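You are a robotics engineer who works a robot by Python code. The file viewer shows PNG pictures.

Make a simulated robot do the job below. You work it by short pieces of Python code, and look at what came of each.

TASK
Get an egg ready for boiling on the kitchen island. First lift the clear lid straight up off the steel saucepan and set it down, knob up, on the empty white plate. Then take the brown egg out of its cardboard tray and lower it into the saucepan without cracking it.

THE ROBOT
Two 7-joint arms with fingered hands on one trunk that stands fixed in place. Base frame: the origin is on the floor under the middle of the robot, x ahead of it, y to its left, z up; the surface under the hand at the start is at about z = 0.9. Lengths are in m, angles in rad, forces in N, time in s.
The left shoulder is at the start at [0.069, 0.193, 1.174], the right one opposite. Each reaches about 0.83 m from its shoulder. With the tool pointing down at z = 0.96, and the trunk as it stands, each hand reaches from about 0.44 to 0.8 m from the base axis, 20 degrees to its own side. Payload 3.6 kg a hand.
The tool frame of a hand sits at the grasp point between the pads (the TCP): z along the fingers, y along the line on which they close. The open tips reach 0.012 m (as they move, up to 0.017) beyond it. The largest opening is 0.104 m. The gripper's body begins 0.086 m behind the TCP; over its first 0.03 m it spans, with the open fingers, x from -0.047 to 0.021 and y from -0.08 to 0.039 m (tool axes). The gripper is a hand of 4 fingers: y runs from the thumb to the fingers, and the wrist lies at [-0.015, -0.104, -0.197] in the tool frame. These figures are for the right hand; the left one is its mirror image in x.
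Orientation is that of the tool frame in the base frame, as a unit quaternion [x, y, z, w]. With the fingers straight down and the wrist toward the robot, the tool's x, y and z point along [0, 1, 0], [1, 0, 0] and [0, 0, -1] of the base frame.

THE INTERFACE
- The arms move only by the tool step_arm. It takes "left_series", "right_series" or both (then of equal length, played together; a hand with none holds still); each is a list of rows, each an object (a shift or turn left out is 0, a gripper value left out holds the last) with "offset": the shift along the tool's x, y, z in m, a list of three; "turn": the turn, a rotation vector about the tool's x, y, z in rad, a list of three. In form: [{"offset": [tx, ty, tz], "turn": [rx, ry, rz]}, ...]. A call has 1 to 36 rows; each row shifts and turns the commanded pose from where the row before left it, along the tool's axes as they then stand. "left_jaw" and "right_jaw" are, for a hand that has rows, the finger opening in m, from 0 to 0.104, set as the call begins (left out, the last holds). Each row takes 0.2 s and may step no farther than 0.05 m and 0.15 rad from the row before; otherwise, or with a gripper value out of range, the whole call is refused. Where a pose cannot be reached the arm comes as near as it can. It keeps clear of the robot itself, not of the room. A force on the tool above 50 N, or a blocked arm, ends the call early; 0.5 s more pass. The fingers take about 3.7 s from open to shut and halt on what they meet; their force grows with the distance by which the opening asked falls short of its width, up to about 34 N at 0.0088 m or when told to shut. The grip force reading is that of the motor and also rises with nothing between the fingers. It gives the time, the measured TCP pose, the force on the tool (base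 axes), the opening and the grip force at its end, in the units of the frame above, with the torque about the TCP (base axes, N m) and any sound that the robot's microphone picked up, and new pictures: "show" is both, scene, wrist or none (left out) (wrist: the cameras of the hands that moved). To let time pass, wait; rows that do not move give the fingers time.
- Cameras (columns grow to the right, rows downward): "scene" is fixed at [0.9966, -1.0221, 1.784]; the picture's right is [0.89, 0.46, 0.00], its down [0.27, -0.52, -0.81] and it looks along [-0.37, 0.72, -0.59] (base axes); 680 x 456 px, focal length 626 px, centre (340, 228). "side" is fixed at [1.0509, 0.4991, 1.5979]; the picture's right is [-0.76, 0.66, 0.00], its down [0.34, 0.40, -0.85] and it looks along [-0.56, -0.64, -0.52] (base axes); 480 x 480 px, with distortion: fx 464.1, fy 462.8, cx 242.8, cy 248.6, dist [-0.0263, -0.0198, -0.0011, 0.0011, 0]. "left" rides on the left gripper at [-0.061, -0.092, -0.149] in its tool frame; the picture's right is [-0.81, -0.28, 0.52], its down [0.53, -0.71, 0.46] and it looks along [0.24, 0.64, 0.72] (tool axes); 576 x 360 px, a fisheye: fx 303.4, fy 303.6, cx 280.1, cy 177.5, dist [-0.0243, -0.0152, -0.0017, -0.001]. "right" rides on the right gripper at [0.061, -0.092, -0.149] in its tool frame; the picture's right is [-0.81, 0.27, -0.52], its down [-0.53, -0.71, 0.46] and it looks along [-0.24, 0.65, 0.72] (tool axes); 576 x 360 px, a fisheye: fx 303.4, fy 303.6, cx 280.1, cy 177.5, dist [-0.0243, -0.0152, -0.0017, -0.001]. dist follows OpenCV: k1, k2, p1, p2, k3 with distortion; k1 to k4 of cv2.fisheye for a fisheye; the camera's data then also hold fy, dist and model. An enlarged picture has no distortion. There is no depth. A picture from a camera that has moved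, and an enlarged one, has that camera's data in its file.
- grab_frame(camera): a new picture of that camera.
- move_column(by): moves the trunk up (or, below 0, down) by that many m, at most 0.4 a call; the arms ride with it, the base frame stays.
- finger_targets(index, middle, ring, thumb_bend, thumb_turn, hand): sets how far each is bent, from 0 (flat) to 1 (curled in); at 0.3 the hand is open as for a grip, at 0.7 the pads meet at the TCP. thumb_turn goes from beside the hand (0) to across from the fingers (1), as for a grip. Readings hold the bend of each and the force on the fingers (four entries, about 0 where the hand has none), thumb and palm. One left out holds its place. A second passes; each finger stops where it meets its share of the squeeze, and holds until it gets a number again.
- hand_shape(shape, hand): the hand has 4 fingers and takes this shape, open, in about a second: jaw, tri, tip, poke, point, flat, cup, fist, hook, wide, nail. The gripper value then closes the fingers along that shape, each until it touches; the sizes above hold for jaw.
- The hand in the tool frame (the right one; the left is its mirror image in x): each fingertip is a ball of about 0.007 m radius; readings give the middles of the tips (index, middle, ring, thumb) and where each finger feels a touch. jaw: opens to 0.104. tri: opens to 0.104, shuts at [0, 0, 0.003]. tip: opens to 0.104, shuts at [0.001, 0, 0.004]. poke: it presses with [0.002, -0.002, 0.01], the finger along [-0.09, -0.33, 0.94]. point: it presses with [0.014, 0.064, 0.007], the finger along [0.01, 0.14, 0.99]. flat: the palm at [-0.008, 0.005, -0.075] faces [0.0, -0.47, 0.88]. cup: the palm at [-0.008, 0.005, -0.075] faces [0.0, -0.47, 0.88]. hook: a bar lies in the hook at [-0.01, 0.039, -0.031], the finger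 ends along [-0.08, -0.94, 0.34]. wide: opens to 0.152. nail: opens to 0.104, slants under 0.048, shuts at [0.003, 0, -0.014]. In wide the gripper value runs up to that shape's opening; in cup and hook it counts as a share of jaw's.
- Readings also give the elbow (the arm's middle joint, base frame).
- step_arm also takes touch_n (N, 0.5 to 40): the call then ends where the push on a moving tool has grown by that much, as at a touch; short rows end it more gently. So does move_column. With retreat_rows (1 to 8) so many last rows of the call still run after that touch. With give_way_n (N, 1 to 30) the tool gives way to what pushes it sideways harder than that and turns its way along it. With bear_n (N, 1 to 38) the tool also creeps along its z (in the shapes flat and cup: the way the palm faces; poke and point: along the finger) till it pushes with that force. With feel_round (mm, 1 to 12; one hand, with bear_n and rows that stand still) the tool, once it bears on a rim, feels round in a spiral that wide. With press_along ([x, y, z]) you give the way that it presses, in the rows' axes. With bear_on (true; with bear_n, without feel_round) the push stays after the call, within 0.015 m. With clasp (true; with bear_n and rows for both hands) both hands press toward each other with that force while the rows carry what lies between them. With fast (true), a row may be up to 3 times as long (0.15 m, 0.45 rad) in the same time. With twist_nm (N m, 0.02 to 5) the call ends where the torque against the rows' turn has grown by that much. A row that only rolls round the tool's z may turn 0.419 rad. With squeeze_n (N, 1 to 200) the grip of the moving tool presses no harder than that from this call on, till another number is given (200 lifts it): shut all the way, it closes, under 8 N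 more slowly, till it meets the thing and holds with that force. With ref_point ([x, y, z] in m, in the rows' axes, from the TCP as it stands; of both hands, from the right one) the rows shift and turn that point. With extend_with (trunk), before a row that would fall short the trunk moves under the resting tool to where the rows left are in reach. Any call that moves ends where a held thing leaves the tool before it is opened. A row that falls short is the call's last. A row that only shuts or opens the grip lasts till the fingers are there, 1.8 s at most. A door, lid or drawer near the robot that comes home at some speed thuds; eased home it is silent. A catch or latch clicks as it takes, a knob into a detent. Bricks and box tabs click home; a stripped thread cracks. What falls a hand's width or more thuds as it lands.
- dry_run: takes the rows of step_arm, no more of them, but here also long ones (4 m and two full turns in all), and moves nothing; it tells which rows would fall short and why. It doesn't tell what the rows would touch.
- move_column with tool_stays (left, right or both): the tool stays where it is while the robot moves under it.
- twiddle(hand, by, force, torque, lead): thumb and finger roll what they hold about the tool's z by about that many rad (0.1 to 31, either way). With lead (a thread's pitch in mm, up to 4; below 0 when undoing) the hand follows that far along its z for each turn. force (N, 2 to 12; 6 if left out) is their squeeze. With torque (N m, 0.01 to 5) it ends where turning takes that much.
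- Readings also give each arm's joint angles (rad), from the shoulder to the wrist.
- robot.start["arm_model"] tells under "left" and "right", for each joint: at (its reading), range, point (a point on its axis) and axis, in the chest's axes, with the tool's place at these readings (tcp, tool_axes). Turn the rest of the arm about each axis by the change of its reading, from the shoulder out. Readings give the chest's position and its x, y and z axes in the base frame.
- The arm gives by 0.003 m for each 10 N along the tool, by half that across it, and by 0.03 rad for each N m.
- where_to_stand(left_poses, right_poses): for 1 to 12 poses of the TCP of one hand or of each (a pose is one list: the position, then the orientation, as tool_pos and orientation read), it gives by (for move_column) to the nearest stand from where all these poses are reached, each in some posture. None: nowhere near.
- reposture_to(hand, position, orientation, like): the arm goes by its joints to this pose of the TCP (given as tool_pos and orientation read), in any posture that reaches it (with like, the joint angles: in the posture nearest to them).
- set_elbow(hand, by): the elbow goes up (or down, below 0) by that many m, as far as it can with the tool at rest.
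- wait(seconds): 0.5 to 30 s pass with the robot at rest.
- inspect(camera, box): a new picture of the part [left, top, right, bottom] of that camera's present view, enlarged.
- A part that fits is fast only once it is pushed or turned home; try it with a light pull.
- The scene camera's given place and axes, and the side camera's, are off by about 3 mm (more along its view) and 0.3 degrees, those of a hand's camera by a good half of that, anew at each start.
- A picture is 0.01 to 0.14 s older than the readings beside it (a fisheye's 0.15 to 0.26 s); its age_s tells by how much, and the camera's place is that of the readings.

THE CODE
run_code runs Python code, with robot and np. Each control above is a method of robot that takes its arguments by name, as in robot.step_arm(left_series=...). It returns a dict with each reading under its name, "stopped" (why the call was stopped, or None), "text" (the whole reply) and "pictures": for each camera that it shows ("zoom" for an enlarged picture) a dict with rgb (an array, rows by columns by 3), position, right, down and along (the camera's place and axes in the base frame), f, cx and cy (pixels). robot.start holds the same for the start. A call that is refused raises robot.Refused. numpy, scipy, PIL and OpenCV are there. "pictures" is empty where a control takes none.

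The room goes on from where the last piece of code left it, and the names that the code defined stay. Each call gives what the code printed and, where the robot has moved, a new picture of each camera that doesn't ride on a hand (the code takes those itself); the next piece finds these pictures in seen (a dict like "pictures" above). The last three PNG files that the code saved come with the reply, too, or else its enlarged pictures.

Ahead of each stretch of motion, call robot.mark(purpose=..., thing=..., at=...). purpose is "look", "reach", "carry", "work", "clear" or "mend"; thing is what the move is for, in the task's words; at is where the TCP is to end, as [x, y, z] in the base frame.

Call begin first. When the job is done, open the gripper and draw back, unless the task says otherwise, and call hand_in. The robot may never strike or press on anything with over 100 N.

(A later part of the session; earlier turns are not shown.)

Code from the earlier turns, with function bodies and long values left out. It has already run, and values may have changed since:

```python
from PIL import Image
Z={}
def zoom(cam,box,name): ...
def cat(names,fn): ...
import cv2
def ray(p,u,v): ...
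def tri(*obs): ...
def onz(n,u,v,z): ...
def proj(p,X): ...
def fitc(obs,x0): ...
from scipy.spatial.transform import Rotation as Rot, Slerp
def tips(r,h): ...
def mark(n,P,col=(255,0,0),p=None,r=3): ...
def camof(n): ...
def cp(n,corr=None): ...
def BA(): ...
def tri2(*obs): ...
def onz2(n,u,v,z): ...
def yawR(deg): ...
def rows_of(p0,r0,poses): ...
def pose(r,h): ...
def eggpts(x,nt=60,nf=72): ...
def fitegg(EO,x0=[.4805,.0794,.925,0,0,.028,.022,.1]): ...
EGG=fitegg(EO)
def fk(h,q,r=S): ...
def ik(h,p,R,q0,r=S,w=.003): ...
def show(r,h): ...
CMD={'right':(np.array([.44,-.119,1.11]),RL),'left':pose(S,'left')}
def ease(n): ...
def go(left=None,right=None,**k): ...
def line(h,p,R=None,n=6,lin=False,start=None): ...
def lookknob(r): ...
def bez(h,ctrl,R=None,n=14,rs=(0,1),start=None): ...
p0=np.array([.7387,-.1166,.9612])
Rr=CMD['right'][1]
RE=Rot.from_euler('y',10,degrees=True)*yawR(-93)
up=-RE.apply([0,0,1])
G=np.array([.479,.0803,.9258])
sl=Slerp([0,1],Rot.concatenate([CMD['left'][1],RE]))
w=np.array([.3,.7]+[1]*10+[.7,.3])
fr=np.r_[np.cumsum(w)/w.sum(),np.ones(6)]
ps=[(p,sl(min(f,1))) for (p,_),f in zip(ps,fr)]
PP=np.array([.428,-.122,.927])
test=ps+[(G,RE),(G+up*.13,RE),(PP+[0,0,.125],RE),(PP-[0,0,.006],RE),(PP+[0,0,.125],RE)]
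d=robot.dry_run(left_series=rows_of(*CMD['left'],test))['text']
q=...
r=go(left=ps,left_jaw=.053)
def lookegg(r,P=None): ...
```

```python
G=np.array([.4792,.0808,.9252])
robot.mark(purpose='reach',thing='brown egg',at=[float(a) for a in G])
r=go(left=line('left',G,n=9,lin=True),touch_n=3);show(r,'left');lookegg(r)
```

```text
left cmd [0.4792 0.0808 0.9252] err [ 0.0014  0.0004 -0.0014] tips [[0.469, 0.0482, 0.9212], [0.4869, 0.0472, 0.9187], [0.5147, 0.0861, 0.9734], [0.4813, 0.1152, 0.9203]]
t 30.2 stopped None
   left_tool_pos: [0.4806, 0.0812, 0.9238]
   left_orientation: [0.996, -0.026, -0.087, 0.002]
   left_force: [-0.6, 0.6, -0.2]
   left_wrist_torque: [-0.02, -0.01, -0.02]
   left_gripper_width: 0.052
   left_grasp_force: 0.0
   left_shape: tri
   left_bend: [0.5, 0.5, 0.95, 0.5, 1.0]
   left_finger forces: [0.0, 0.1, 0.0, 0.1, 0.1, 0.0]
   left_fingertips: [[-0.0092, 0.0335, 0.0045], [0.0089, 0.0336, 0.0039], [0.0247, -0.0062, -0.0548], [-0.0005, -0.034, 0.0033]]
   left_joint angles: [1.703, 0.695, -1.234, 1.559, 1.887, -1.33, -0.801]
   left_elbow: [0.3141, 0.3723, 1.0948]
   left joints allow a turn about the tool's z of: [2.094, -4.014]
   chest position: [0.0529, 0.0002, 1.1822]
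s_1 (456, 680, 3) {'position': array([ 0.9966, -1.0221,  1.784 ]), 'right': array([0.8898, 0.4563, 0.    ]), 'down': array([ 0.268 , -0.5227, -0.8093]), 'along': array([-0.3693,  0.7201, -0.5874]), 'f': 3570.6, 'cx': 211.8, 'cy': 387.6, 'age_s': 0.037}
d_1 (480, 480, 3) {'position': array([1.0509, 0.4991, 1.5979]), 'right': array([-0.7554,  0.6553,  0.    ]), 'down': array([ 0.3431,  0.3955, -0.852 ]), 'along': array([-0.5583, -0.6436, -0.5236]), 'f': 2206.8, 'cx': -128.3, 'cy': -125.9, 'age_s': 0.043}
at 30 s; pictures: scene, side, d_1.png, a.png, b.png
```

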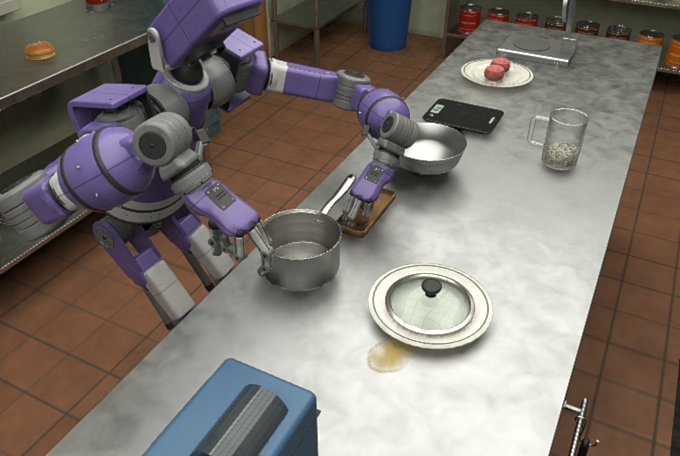

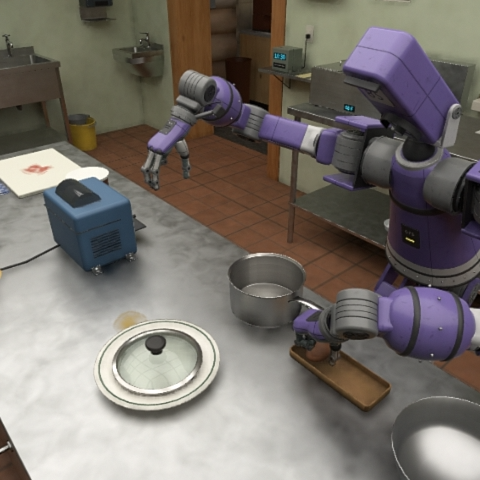

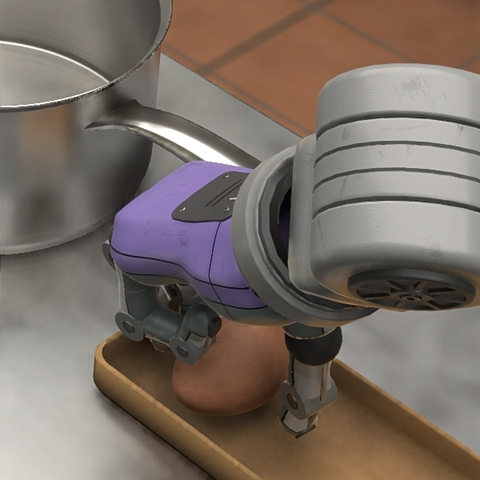

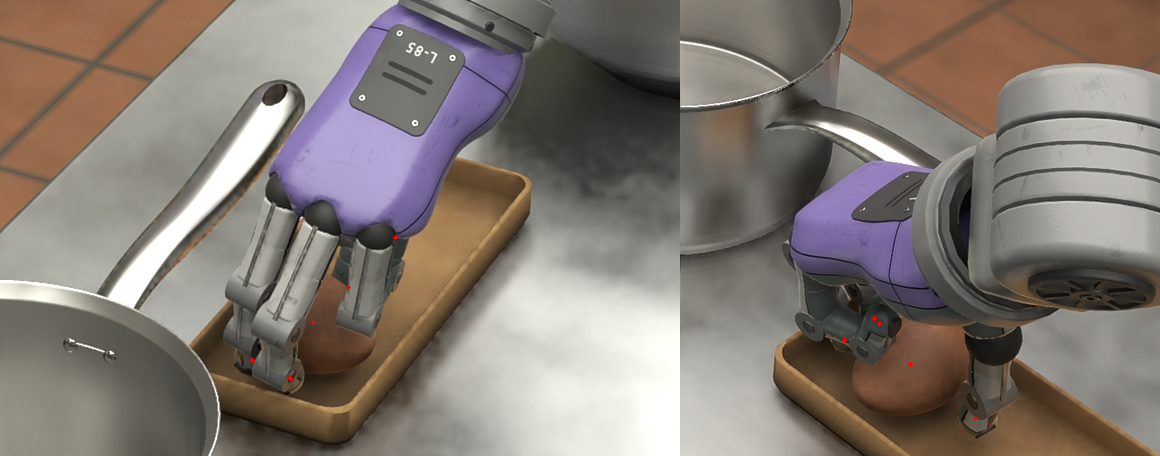

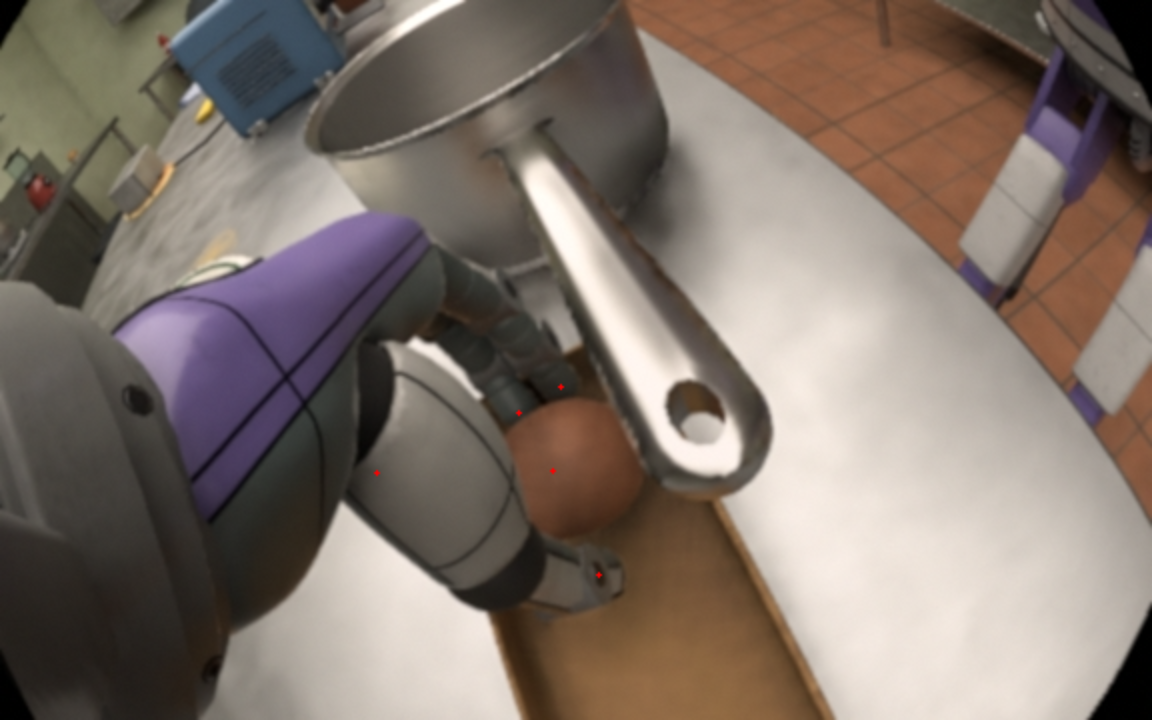

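```python
G=np.array([.4784,.0793,.9258])
robot.mark(purpose='reach',thing='brown egg',at=[float(a) for a in G])
ps=line('left',G,n=1);ps+=ps[-1:]*3
r=go(left=ps,left_jaw=0,squeeze_n=4);show(r,'left');lookegg(r)
```

```text
left cmd [0.4784 0.0793 0.9258] err [-0.0011  0.0006  0.0008] tips [[0.467, 0.056, 0.9237], [0.4842, 0.0549, 0.9214], [0.512, 0.0853, 0.9796], [0.4785, 0.1084, 0.9239]]
t 31.5 stopped None
   left_tool_pos: [0.4773, 0.0799, 0.9266]
   left_orientation: [0.996, -0.026, -0.087, 0.002]
   left_force: [-0.5, -0.1, 0.5]
   left_mean force: [0.26, 0.07, 0.47]
   left_wrist_torque: [-0.01, 0.02, 0.0]
   left_gripper_width: 0.0361
   left_grasp_force: 3.8
   left_shape: tri
   left_bend: [0.57, 0.57, 0.97, 0.55, 1.0]
   left_finger forces: [2.1, 1.6, 0.1, 0.1, 4.0, 0.0]
   left_fingertips: [[-0.0084, 0.0244, 0.0046], [0.009, 0.0246, 0.0039], [0.0247, -0.0067, -0.0582], [0.0002, -0.0285, 0.0025]]
   left_touch: [[-0.0078, 0.0184, 0.0029], [0.0077, 0.019, 0.0029], -, [0.0008, -0.0217, 0.0032]]
   left_joint angles: [1.703, 0.698, -1.232, 1.569, 1.887, -1.328, -0.794]
   left_elbow: [0.3139, 0.374, 1.0937]
   left joints allow a turn about the tool's z of: [2.094, -3.84]
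   chest position: [0.0529, 0.0002, 1.1822]
s_1 (456, 680, 3) {'position': array([ 0.9966, -1.0221,  1.784 ]), 'right': array([0.8898, 0.4563, 0.    ]), 'down': array([ 0.268 , -0.5227, -0.8093]), 'along': array([-0.3693,  0.7201, -0.5874]), 'f': 3570.6, 'cx': 211.8, 'cy': 387.6, 'age_s': 0.019}
d_1 (480, 480, 3) {'position': array([1.0509, 0.4991, 1.5979]), 'right': array([-0.7554,  0.6553,  0.    ]), 'down': array([ 0.3431,  0.3955, -0.852 ]), 'along': array([-0.5583, -0.6436, -0.5236]), 'f': 2206.8, 'cx': -128.3, 'cy': -125.9, 'age_s': 0.025}
at 31 s; pictures: scene, side, d_1.png, a.png, b.png
```

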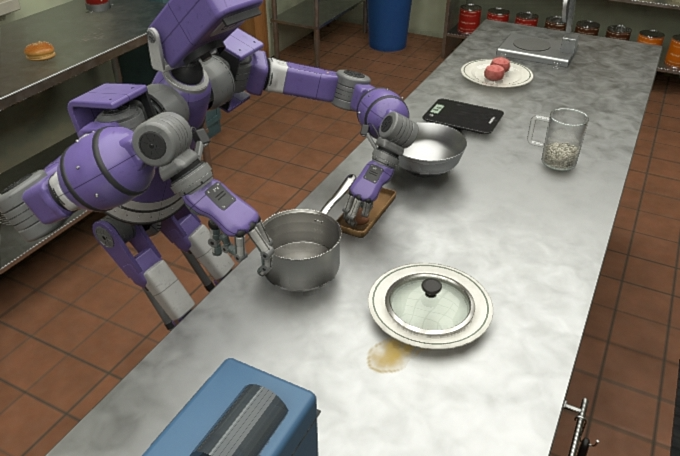

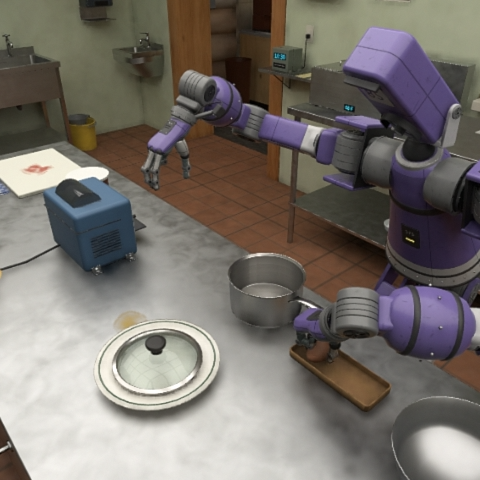

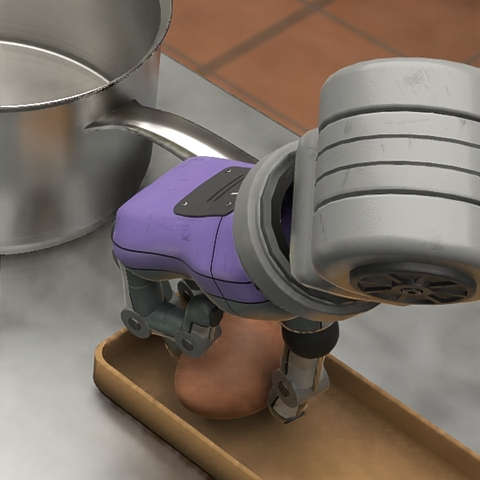

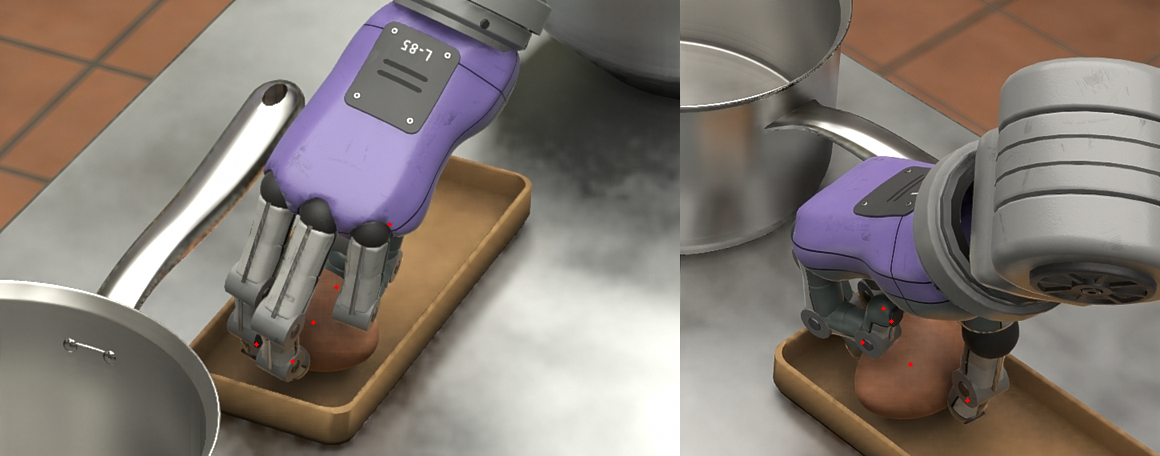

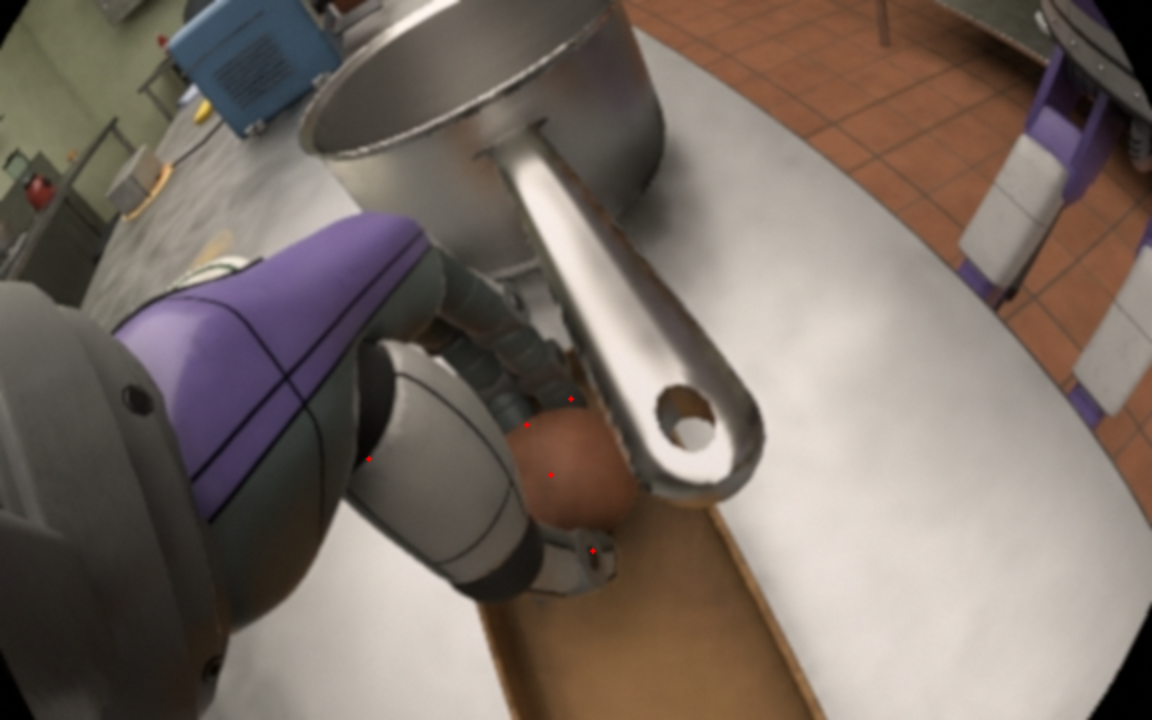

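```python
PP=np.array([.428,-.123,.927])
robot.mark(purpose='carry',thing='brown egg',at=[float(a) for a in PP])
r=go(left=line('left',[.4875,.0793,.968],n=5));show(r,'left')
ff=r['left_finger forces']
if not r['stopped'] and abs(r['left_gripper_width']-.0361)<.002 and min(ff[0],ff[1])>.8 and ff[4]>2.5:
    ps=bez('left',[[.505,.085,1.07],[.49,.03,1.085],[.435,-.11,1.085],[PP[0],PP[1],1.035]],n=15)
    print(np.array([p for p,_ in ps]).round(3))
    # clearance of egg and fingers to rim and handle
    a=np.linspace(0,2*np.pi,200);obs=np.vstack([np.c_[.4398+.088*np.cos(a),-.1184+.088*np.sin(a),.995+0*a]]+[np.c_[x+0*a,np.linspace(-.03,.14,200),1.003+0*a] for x in(.428,.44,.452)])
    cl=min(min(np.linalg.norm(obs-(p+R.apply(o)),axis=1).min()-rad for o,rad in[([0,0,0],.028),([-.009,.03,0],.012),([0,-.03,0],.012),([-.012,.05,-.035],.01)]) for p,R in ps);print('clearance',cl)
    if cl>.012:
        r=go(left=ps);show(r,'left')
def lookpan(r):
    zoom('scene',[240,170,380,300],'s_1');zoom('side',[210,205,330,330],'d_1');cat(['s_1','d_1'],'a.png')
    Z['left1']=robot.grab_frame(camera='left')['pictures']['left'];Z['right1']=robot.grab_frame(camera='right')['pictures']['right']
    Image.fromarray(cv2.resize(Z['left1']['rgb'],None,fx=2,fy=2)).save('b.png');Image.fromarray(cv2.resize(Z['right1']['rgb'],None,fx=2,fy=2)).save('c.png')
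lookpan(r)
```

```text
left cmd [0.4875 0.0793 0.968 ] err [ 0.0002 -0.0005 -0.0004] tips [[0.4771, 0.0559, 0.9647], [0.4946, 0.0538, 0.9625], [0.5233, 0.0829, 1.0244], [0.4887, 0.1056, 0.9641]]
t 32.8 stopped None
   left_tool_pos: [0.4877, 0.0788, 0.9676]
   left_orientation: [0.996, -0.026, -0.086, 0.003]
   left_force: [0.2, 0.8, 0.5]
   left_wrist_torque: [0.02, -0.01, 0.03]
   left_gripper_width: 0.0359
   left_grasp_force: 3.9
   left_shape: tri
   left_bend: [0.57, 0.57, 1.0, 0.56, 1.0]
   left_finger forces: [2.3, 1.6, 0.0, 0.0, 3.8, 0.0]
   left_fingertips: [[-0.0087, 0.0234, 0.0047], [0.009, 0.0246, 0.0039], [0.0251, -0.0053, -0.0621], [0.0002, -0.0269, 0.0032]]
   left_touch: [[-0.0087, 0.0178, 0.0031], [0.0073, 0.0185, 0.0023], -, [0.0002, -0.0209, 0.0025]]
   left_joint angles: [1.773, 0.674, -1.194, 1.534, 1.92, -1.405, -0.759]
   left_elbow: [0.323, 0.3661, 1.1157]
   left joints allow a turn about the tool's z of: [2.094, -4.014]
   chest position: [0.0529, 0.0002, 1.1822]
[[ 0.488  0.079  0.971]
 [ 0.49   0.08   0.981]
 [ 0.492  0.079  0.996]
 [ 0.493  0.075  1.016]
 [ 0.493  0.064  1.038]
 [ 0.489  0.044  1.057]
 [ 0.481  0.017  1.068]
 [ 0.471 -0.012  1.073]
 [ 0.461 -0.04   1.073]
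 [ 0.451 -0.066  1.07 ]
 [ 0.442 -0.089  1.064]
 [ 0.435 -0.106  1.056]
 [ 0.431 -0.117  1.046]
 [ 0.429 -0.122  1.038]
 [ 0.428 -0.123  1.035]]
clearance 0.012296918616325512
left cmd [ 0.428 -0.123  1.035] err [ 0.0014 -0.0015  0.0005] tips [[0.4188, -0.1474, 1.0326], [0.4356, -0.1486, 1.0302], [0.4651, -0.1205, 1.0923], [0.4296, -0.0964, 1.032]]
t 36.3 stopped None
   left_tool_pos: [0.4294, -0.1245, 1.0355]
   left_orientation: [0.996, -0.026, -0.087, 0.002]
   left_force: [-0.2, 0.5, -0.4]
   left_wrist_torque: [0.02, -0.01, -0.01]
   left_gripper_width: 0.036
   left_grasp_force: 3.6
   left_shape: tri
   left_bend: [0.58, 0.57, 1.0, 0.55, 1.0]
   left_finger forces: [2.6, 1.5, 0.1, 0.1, 3.9, 0.0]
   left_fingertips: [[-0.0087, 0.0234, 0.0047], [0.0083, 0.0237, 0.0041], [0.0251, -0.0053, -0.0621], [-0.0007, -0.0281, 0.0034]]
   left_touch: [[-0.0077, 0.0182, 0.0029], [0.007, 0.0191, 0.0021], -, [0.0004, -0.0219, 0.003]]
   left_joint angles: [1.969, 0.243, -1.286, 1.562, 1.829, -1.251, -0.278]
   left_elbow: [0.3792, 0.2361, 1.1539]
   left joints allow a turn about the tool's z of: [1.222, -2.793]
   chest position: [0.0531, 0.0001, 1.1813]
s_1 (456, 680, 3) {'position': array([ 0.9966, -1.0221,  1.784 ]), 'right': array([0.8898, 0.4563, 0.    ]), 'down': array([ 0.268 , -0.5227, -0.8093]), 'along': array([-0.3693,  0.7201, -0.5874]), 'f': 2197.3, 'cx': 445.2, 'cy': 203.4, 'age_s': 0.015}
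d_1 (480, 480, 3) {'position': array([1.0509, 0.4991, 1.5979]), 'right': array([-0.7554,  0.6553,  0.    ]), 'down': array([ 0.3431,  0.3955, -0.852 ]), 'along': array([-0.5583, -0.6436, -0.5236]), 'f': 1774.7, 'cx': 135.7, 'cy': 167.0, 'age_s': 0.021}
at 36 s; pictures: scene, side, a.png, b.png, c.png
```

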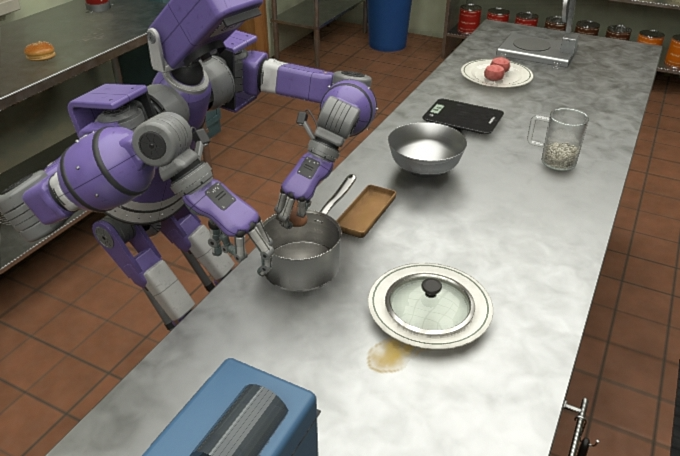

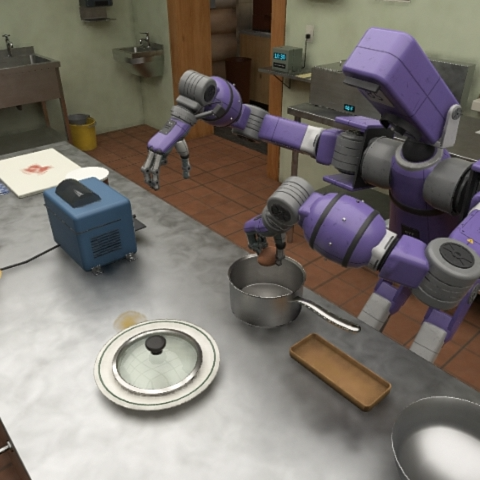

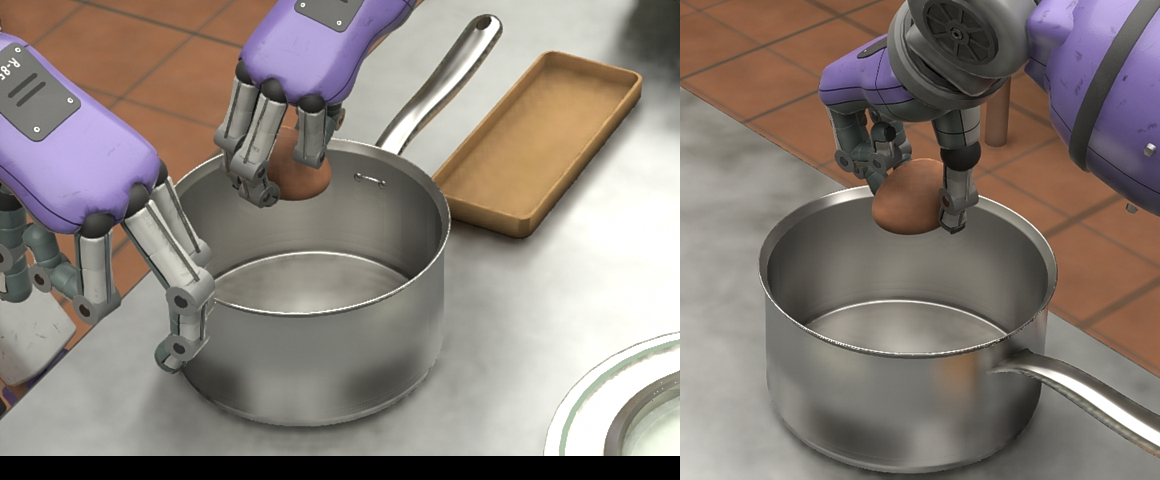

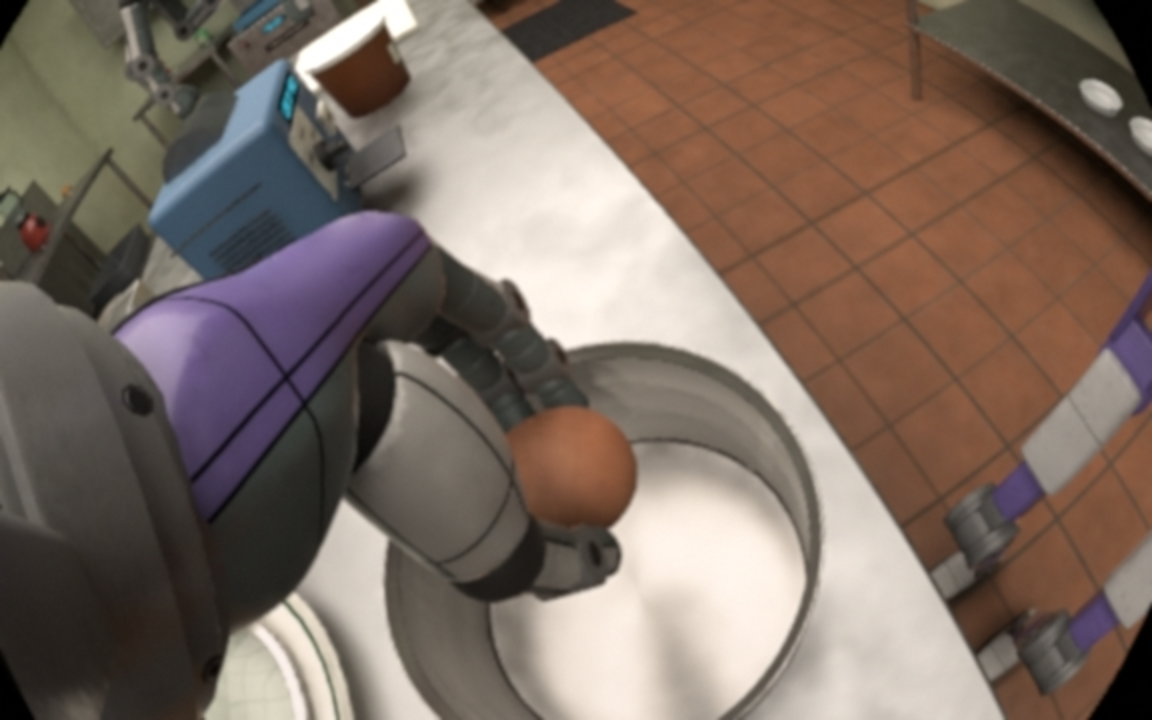

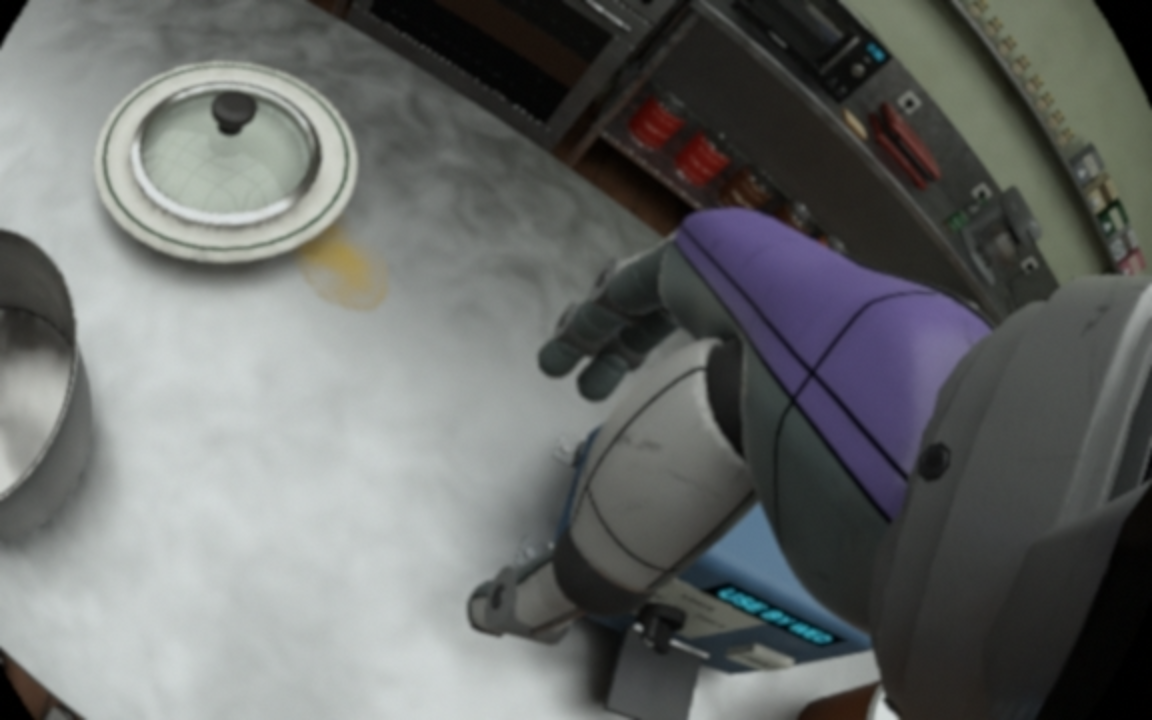

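```python
robot.mark(purpose='carry',thing='brown egg',at=[.428,-.122,.928])
r=go(left=line('left',[.428,-.122,.939],n=11));show(r,'left')
if not r['stopped'] and np.linalg.norm(r['left_force'])<2.2:
    r=go(left=line('left',[.428,-.122,.921],n=18,lin=True),touch_n=1.5);show(r,'left')
lookpan(r)
```

```text
left cmd [ 0.428 -0.122  0.939] err [-0.0006 -0.0004 -0.0009] tips [[0.4168, -0.1453, 0.9352], [0.4336, -0.1465, 0.9329], [0.4631, -0.1183, 0.9949], [0.4276, -0.0943, 0.9346]]
t 38.8 stopped None
   left_tool_pos: [0.4274, -0.1224, 0.9381]
   left_orientation: [0.996, -0.026, -0.087, 0.003]
   left_force: [-0.6, 0.6, -0.8]
   left_wrist_torque: [0.0, -0.03, 0.03]
   left_gripper_width: 0.0357
   left_grasp_force: 3.3
   left_shape: tri
   left_bend: [0.57, 0.57, 1.0, 0.55, 1.0]
   left_finger forces: [2.6, 1.6, 0.0, 0.0, 3.9, 0.0]
   left_fingertips: [[-0.0087, 0.0234, 0.0047], [0.0083, 0.0237, 0.0041], [0.0251, -0.0053, -0.0621], [-0.0007, -0.0281, 0.0034]]
   left_touch: [[-0.0083, 0.0182, 0.0035], [0.007, 0.0188, 0.0025], -, [-0.0004, -0.0219, 0.0038]]
   left_joint angles: [1.808, 0.265, -1.382, 1.574, 1.714, -1.127, -0.356]
   left_elbow: [0.3702, 0.246, 1.1025]
   left joints allow a turn about the tool's z of: [1.396, -2.967]
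   chest position: [0.0506, 0.0004, 1.1814]
left cmd [ 0.4284 -0.123   0.9273] err [0. 0. 0.] tips [[0.4178, -0.1459, 0.9244], [0.4346, -0.1471, 0.922], [0.4641, -0.119, 0.9841], [0.4296, -0.0961, 0.9233]]
t 42.1 stopped stopped in row 14 (left hand): the force on the tool changed by as much as was asked; the commanded pose now lies on the row's line, as far along as the tool got
   left_tool_pos: [0.4284, -0.123, 0.9273]
   left_orientation: [0.996, -0.026, -0.087, 0.002]
   left_force: [-0.3, 0.0, 1.0]
   left_wrist_torque: [0.01, -0.02, 0.02]
   left_gripper_width: 0.0357
   left_grasp_force: 4.1
   left_shape: tri
   left_bend: [0.57, 0.57, 1.0, 0.55, 1.0]
   left_finger forces: [2.5, 1.6, 0.1, 0.0, 4.3, 0.1]
   left_fingertips: [[-0.0087, 0.0234, 0.0047], [0.0083, 0.0237, 0.0041], [0.0251, -0.0053, -0.0621], [0.0005, -0.027, 0.0037]]
   left_touch: [[-0.0086, 0.0174, 0.0029], [0.0073, 0.0194, 0.0026], -, [-0.0005, -0.0218, 0.0028]]
   left_joint angles: [1.787, 0.264, -1.391, 1.567, 1.698, -1.115, -0.37]
   left_elbow: [0.3673, 0.2424, 1.0968]
   left joints allow a turn about the tool's z of: [1.396, -2.967]
   chest position: [0.0505, 0.0004, 1.1814]
   stopped in row 14 (left hand): the force on the tool changed by as much as was asked; the commanded pose now lies on the row's line, as far along as the tool got
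s_1 (456, 680, 3) {'position': array([ 0.9966, -1.0221,  1.784 ]), 'right': array([0.8898, 0.4563, 0.    ]), 'down': array([ 0.268 , -0.5227, -0.8093]), 'along': array([-0.3693,  0.7201, -0.5874]), 'f': 2197.3, 'cx': 445.2, 'cy': 203.4, 'age_s': 0.027}
d_1 (480, 480, 3) {'position': array([1.0509, 0.4991, 1.5979]), 'right': array([-0.7554,  0.6553,  0.    ]), 'down': array([ 0.3431,  0.3955, -0.852 ]), 'along': array([-0.5583, -0.6436, -0.5236]), 'f': 1774.7, 'cx': 135.7, 'cy': 167.0, 'age_s': 0.033}
at 42 s; pictures: scene, side, a.png, b.png, c.png
```

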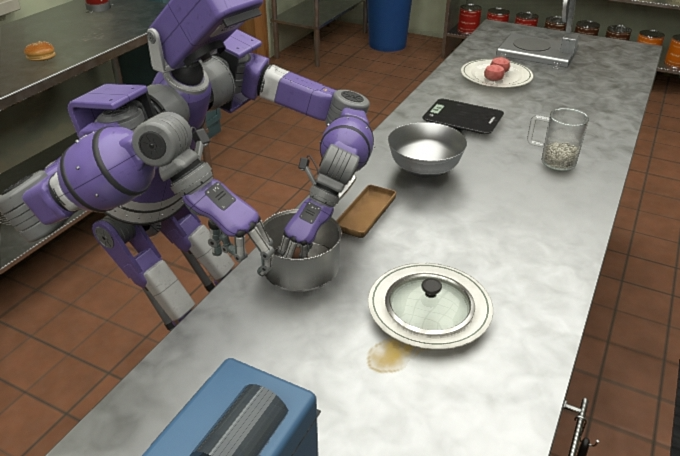

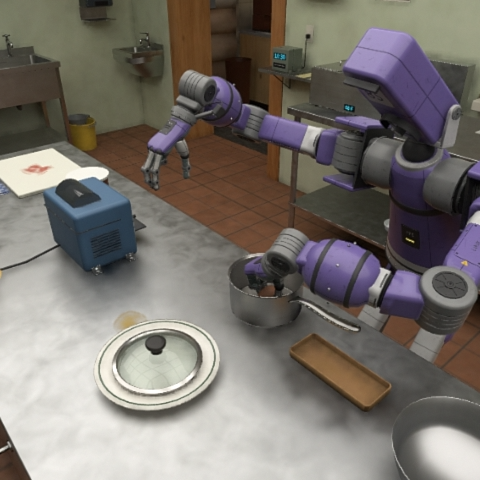

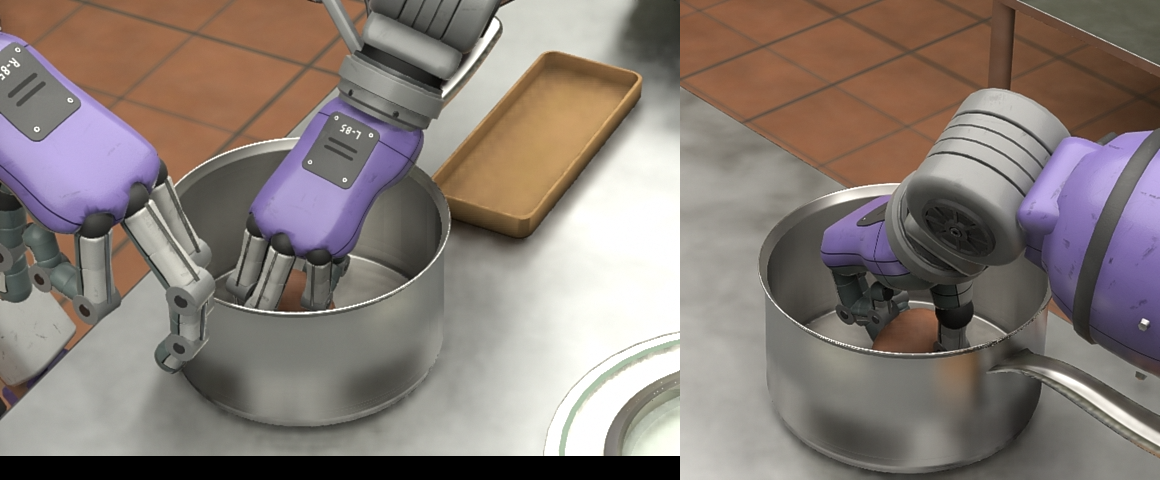

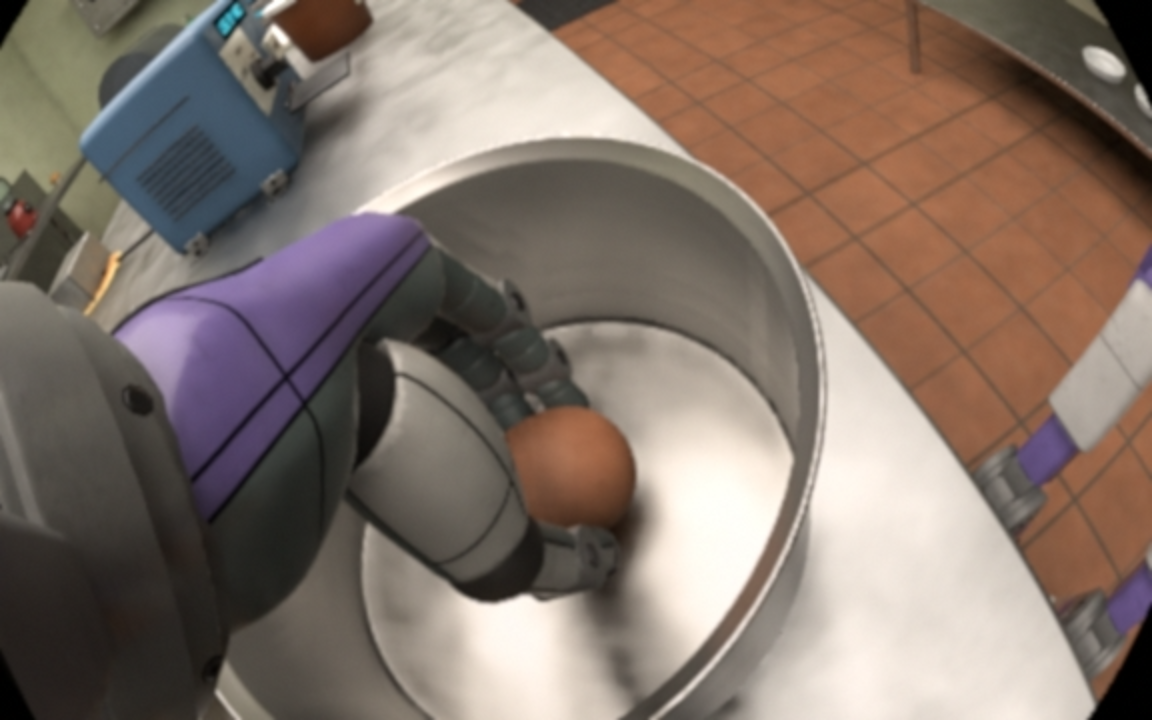

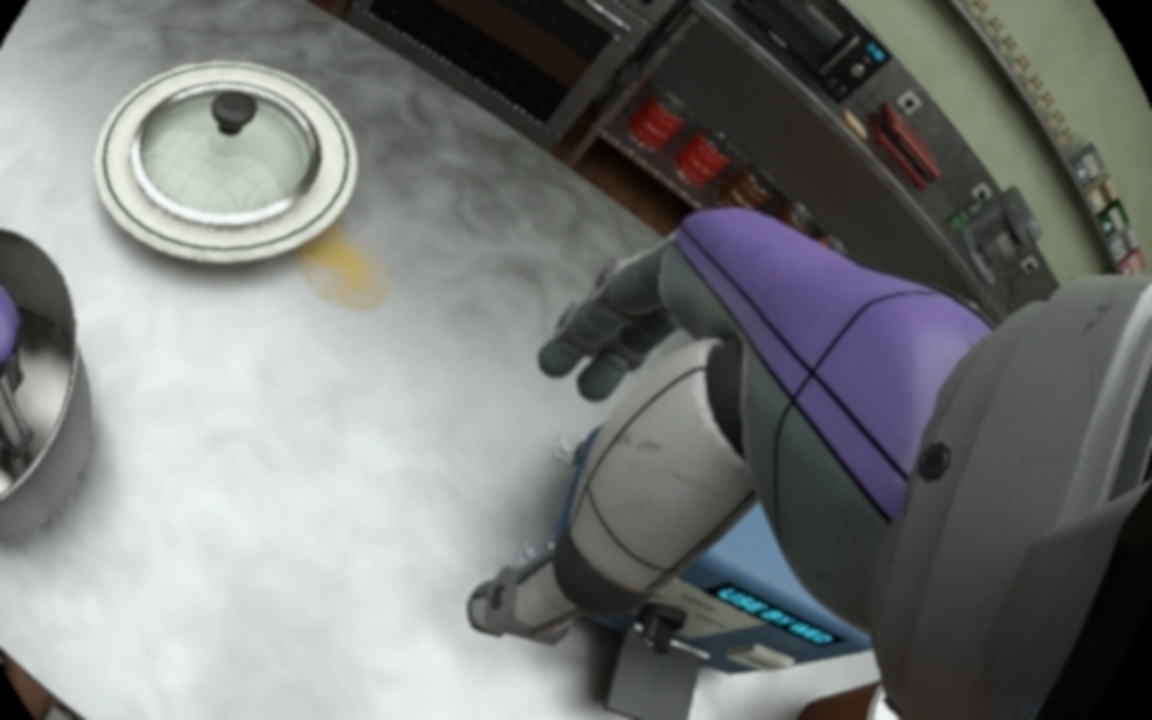

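```python
p0,Rl=CMD['left']
ps=[(p0,Rl)]*5+bez('left',[p0+[0,0,.12],p0+[0,0,.19],p0+[.005,.02,.21],[.46,.02,1.15]],n=16)
print(np.array([p for p,_ in ps]).round(3)[4:])
d=robot.dry_run(left_series=rows_of(*CMD['left'],ps))['text'];print(d)
if d.startswith('every'):
    robot.mark(purpose='clear',thing='brown egg',at=[.46,.02,1.15])
    r=go(left=ps[:3],left_jaw=.06);show(r,'left')
    if r['left_gripper_width']>.05 and max(r['left_finger forces'])<.6:
        r=go(left=ps[5:]);show(r,'left')
lookpan(r)
```

```text
[[ 0.428 -0.123  0.927]
 [ 0.428 -0.123  0.93 ]
 [ 0.428 -0.123  0.939]
 [ 0.428 -0.123  0.954]
 [ 0.428 -0.123  0.974]
 [ 0.428 -0.123  0.998]
 [ 0.429 -0.122  1.026]
 [ 0.429 -0.119  1.056]
 [ 0.431 -0.113  1.086]
 [ 0.434 -0.098  1.113]
 [ 0.44  -0.074  1.13 ]
 [ 0.445 -0.048  1.139]
 [ 0.45  -0.025  1.144]
 [ 0.454 -0.006  1.147]
 [ 0.457  0.008  1.149]
 [ 0.459  0.017  1.15 ]
 [ 0.46   0.02   1.15 ]]
every row is in reach
left fingertips at the last pose, as now bent (base frame): [[0.449, -0.002, 1.147], [0.467, -0.004, 1.144], [0.496, 0.025, 1.206], [0.461, 0.047, 1.146]]
left cmd [ 0.4284 -0.123   0.9273] err [ 0.      0.     -0.0001] tips [[0.4177, -0.1599, 0.9256], [0.4342, -0.1606, 0.9213], [0.4631, -0.1175, 0.9779], [0.4298, -0.0853, 0.9234]]
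t 43.9 stopped None
   left_tool_pos: [0.4284, -0.123, 0.9272]
   left_orientation: [0.996, -0.026, -0.087, 0.003]
   left_force: [-0.2, -0.3, -0.4]
   left_mean force: [-0.18, 0.06, 0.4]
   left_wrist_torque: [-0.01, 0.0, 0.02]
   left_gripper_width: 0.0607
   left_grasp_force: 0.0
   left_shape: tri
   left_bend: [0.46, 0.47, 0.95, 0.47, 1.0]
   left_finger forces: [0.0, 0.0, 0.0, 0.0, 0.1, 0.0]
   left_fingertips: [[-0.0083, 0.0374, 0.0035], [0.0087, 0.0372, 0.0049], [0.0251, -0.0067, -0.056], [0.0001, -0.0378, 0.0034]]
   left_joint angles: [1.787, 0.264, -1.391, 1.567, 1.698, -1.115, -0.37]
   left_elbow: [0.3673, 0.2424, 1.0968]
   left joints allow a turn about the tool's z of: [1.396, -2.967]
   chest position: [0.0506, 0.0004, 1.1814]
left cmd [0.46 0.02 1.15] err [ 0.0001 -0.0002 -0.0019] tips [[0.4496, -0.0172, 1.1465], [0.4661, -0.0178, 1.1422], [0.4948, 0.0255, 1.1988], [0.4614, 0.0575, 1.1443]]
t 47.4 stopped None
   left_tool_pos: [0.4601, 0.0198, 1.1481]
   left_orientation: [0.996, -0.024, -0.087, 0.004]
   left_force: [0.7, 0.3, 0.2]
   left_wrist_torque: [0.0, -0.02, -0.01]
   left_gripper_width: 0.0607
   left_grasp_force: 0.1
   left_shape: tri
   left_bend: [0.46, 0.47, 0.95, 0.47, 1.0]
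   left_finger forces: [0.1, 0.1, 0.0, 0.0, 0.0, 0.1]
   left_fingertips: [[-0.0083, 0.0374, 0.0035], [0.0087, 0.0372, 0.0049], [0.0251, -0.0067, -0.056], [0.0001, -0.0378, 0.0034]]
   left_joint angles: [2.087, 0.506, -1.08, 1.501, 2.053, -1.585, -0.429]
   left_elbow: [0.3534, 0.3222, 1.2014]
   left joints allow a turn about the tool's z of: [1.047, -3.491]
   chest position: [0.0518, 0.0002, 1.1844]
s_1 (456, 680, 3) {'position': array([ 0.9966, -1.0221,  1.784 ]), 'right': array([0.8898, 0.4563, 0.    ]), 'down': array([ 0.268 , -0.5227, -0.8093]), 'along': array([-0.3693,  0.7201, -0.5874]), 'f': 2197.3, 'cx': 445.2, 'cy': 203.4, 'age_s': 0.023}
d_1 (480, 480, 3) {'position': array([1.0509, 0.4991, 1.5979]), 'right': array([-0.7554,  0.6553,  0.    ]), 'down': array([ 0.3431,  0.3955, -0.852 ]), 'along': array([-0.5583, -0.6436, -0.5236]), 'f': 1774.7, 'cx': 135.7, 'cy': 167.0, 'age_s': 0.028}
at 47 s; pictures: scene, side, a.png, b.png, c.png
```

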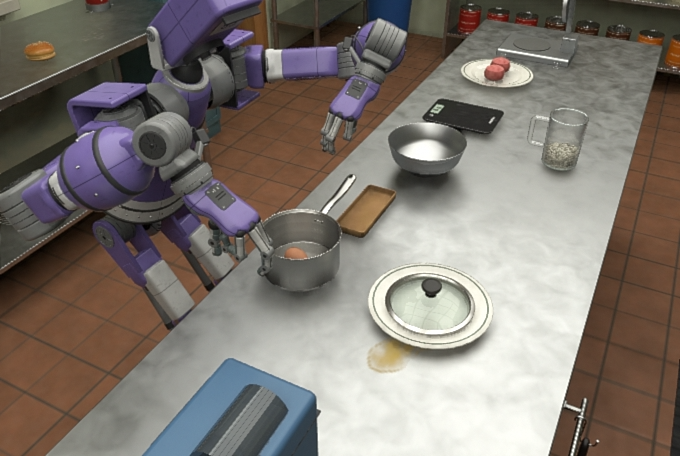

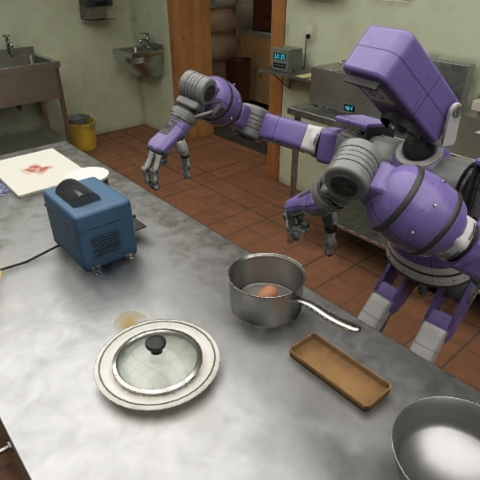

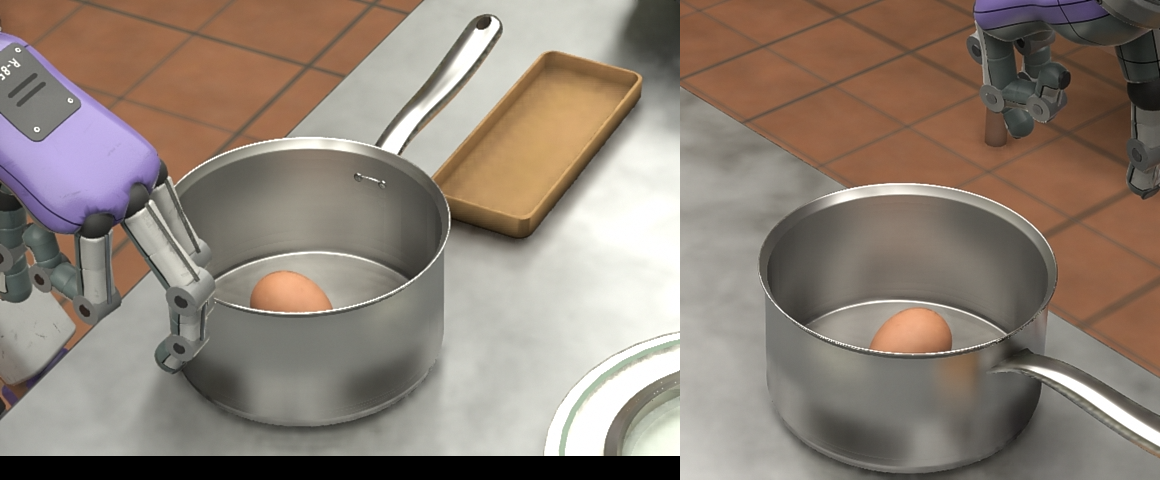

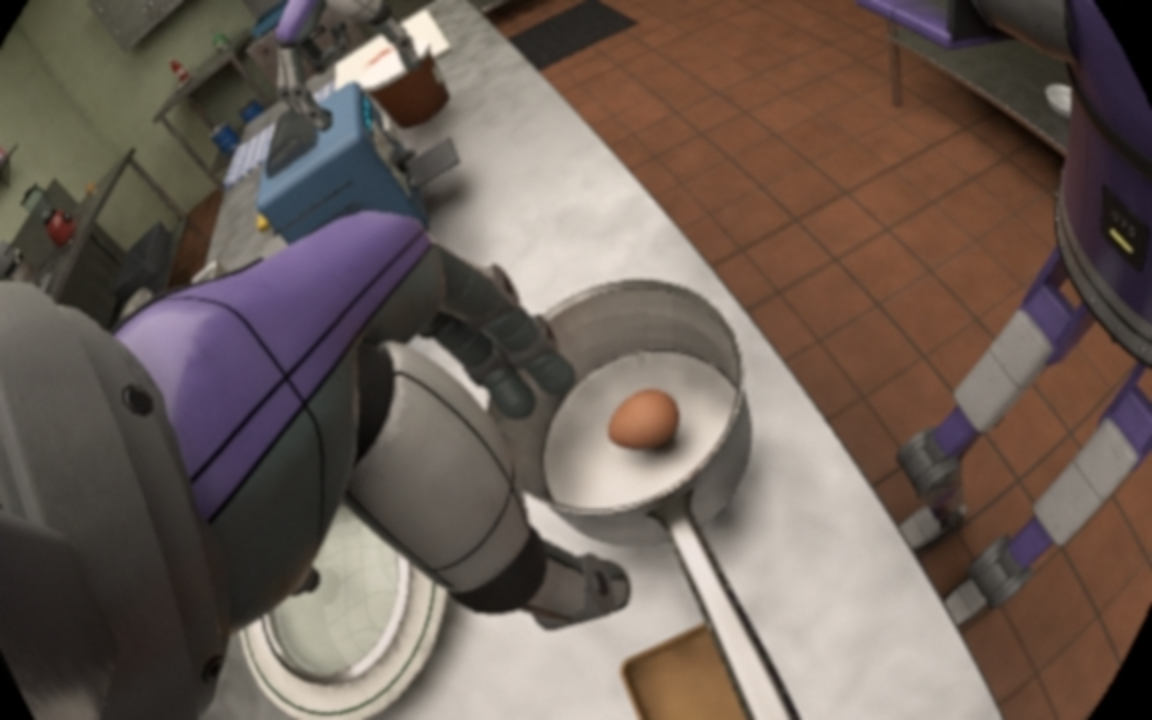

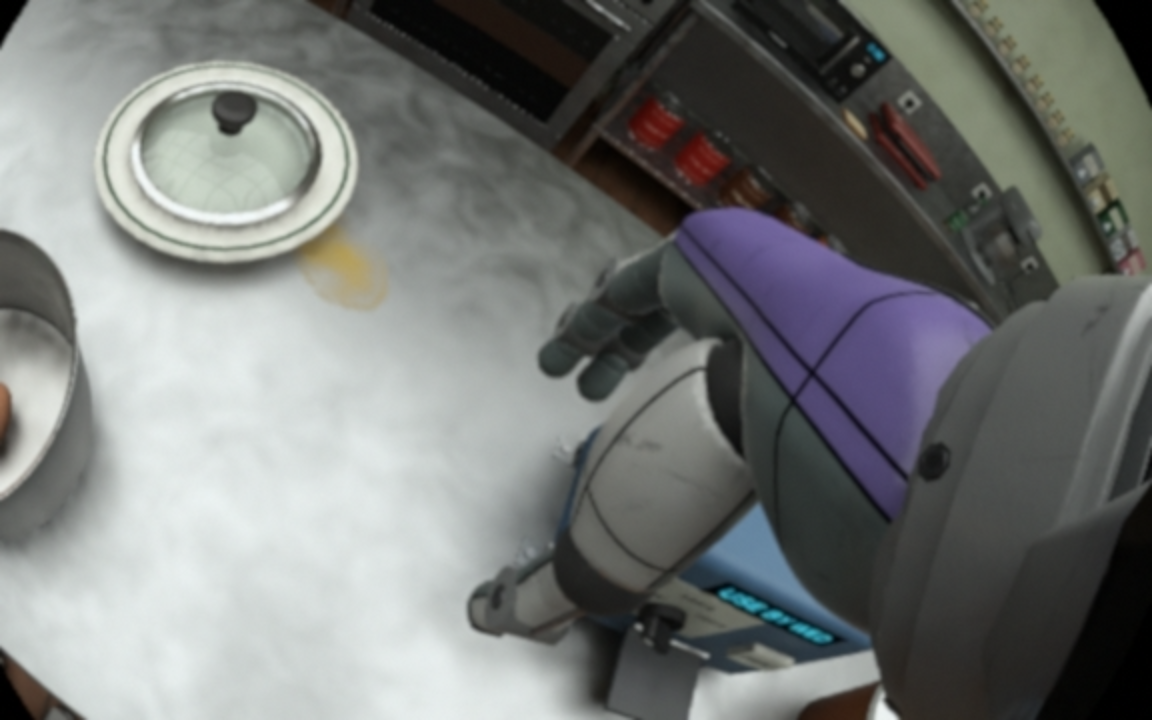

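```python
zoom('left',[275,165,370,255],'l_end');zoom('side',[245,270,295,310],'d_end')
```

```text
l_end (576, 576, 3) {'position': array([0.4301, 0.1179, 1.3049]), 'right': array([-0.8723,  0.3152, -0.3738]), 'down': array([ 0.4818,  0.684 , -0.5477]), 'along': array([ 0.0829, -0.6579, -0.7485]), 'f': 1739.9, 'cx': 30.1, 'cy': 89.6, 'age_s': 0.242}
d_end (480, 480, 3) {'position': array([1.0509, 0.4991, 1.5979]), 'right': array([-0.7554,  0.6553,  0.    ]), 'down': array([ 0.3431,  0.3955, -0.852 ]), 'along': array([-0.5583, -0.6436, -0.5236]), 'f': 4454.9, 'cx': -21.3, 'cy': -158.9, 'age_s': 0.028}
at 47 s; pictures: l_end.png, d_end.png
```

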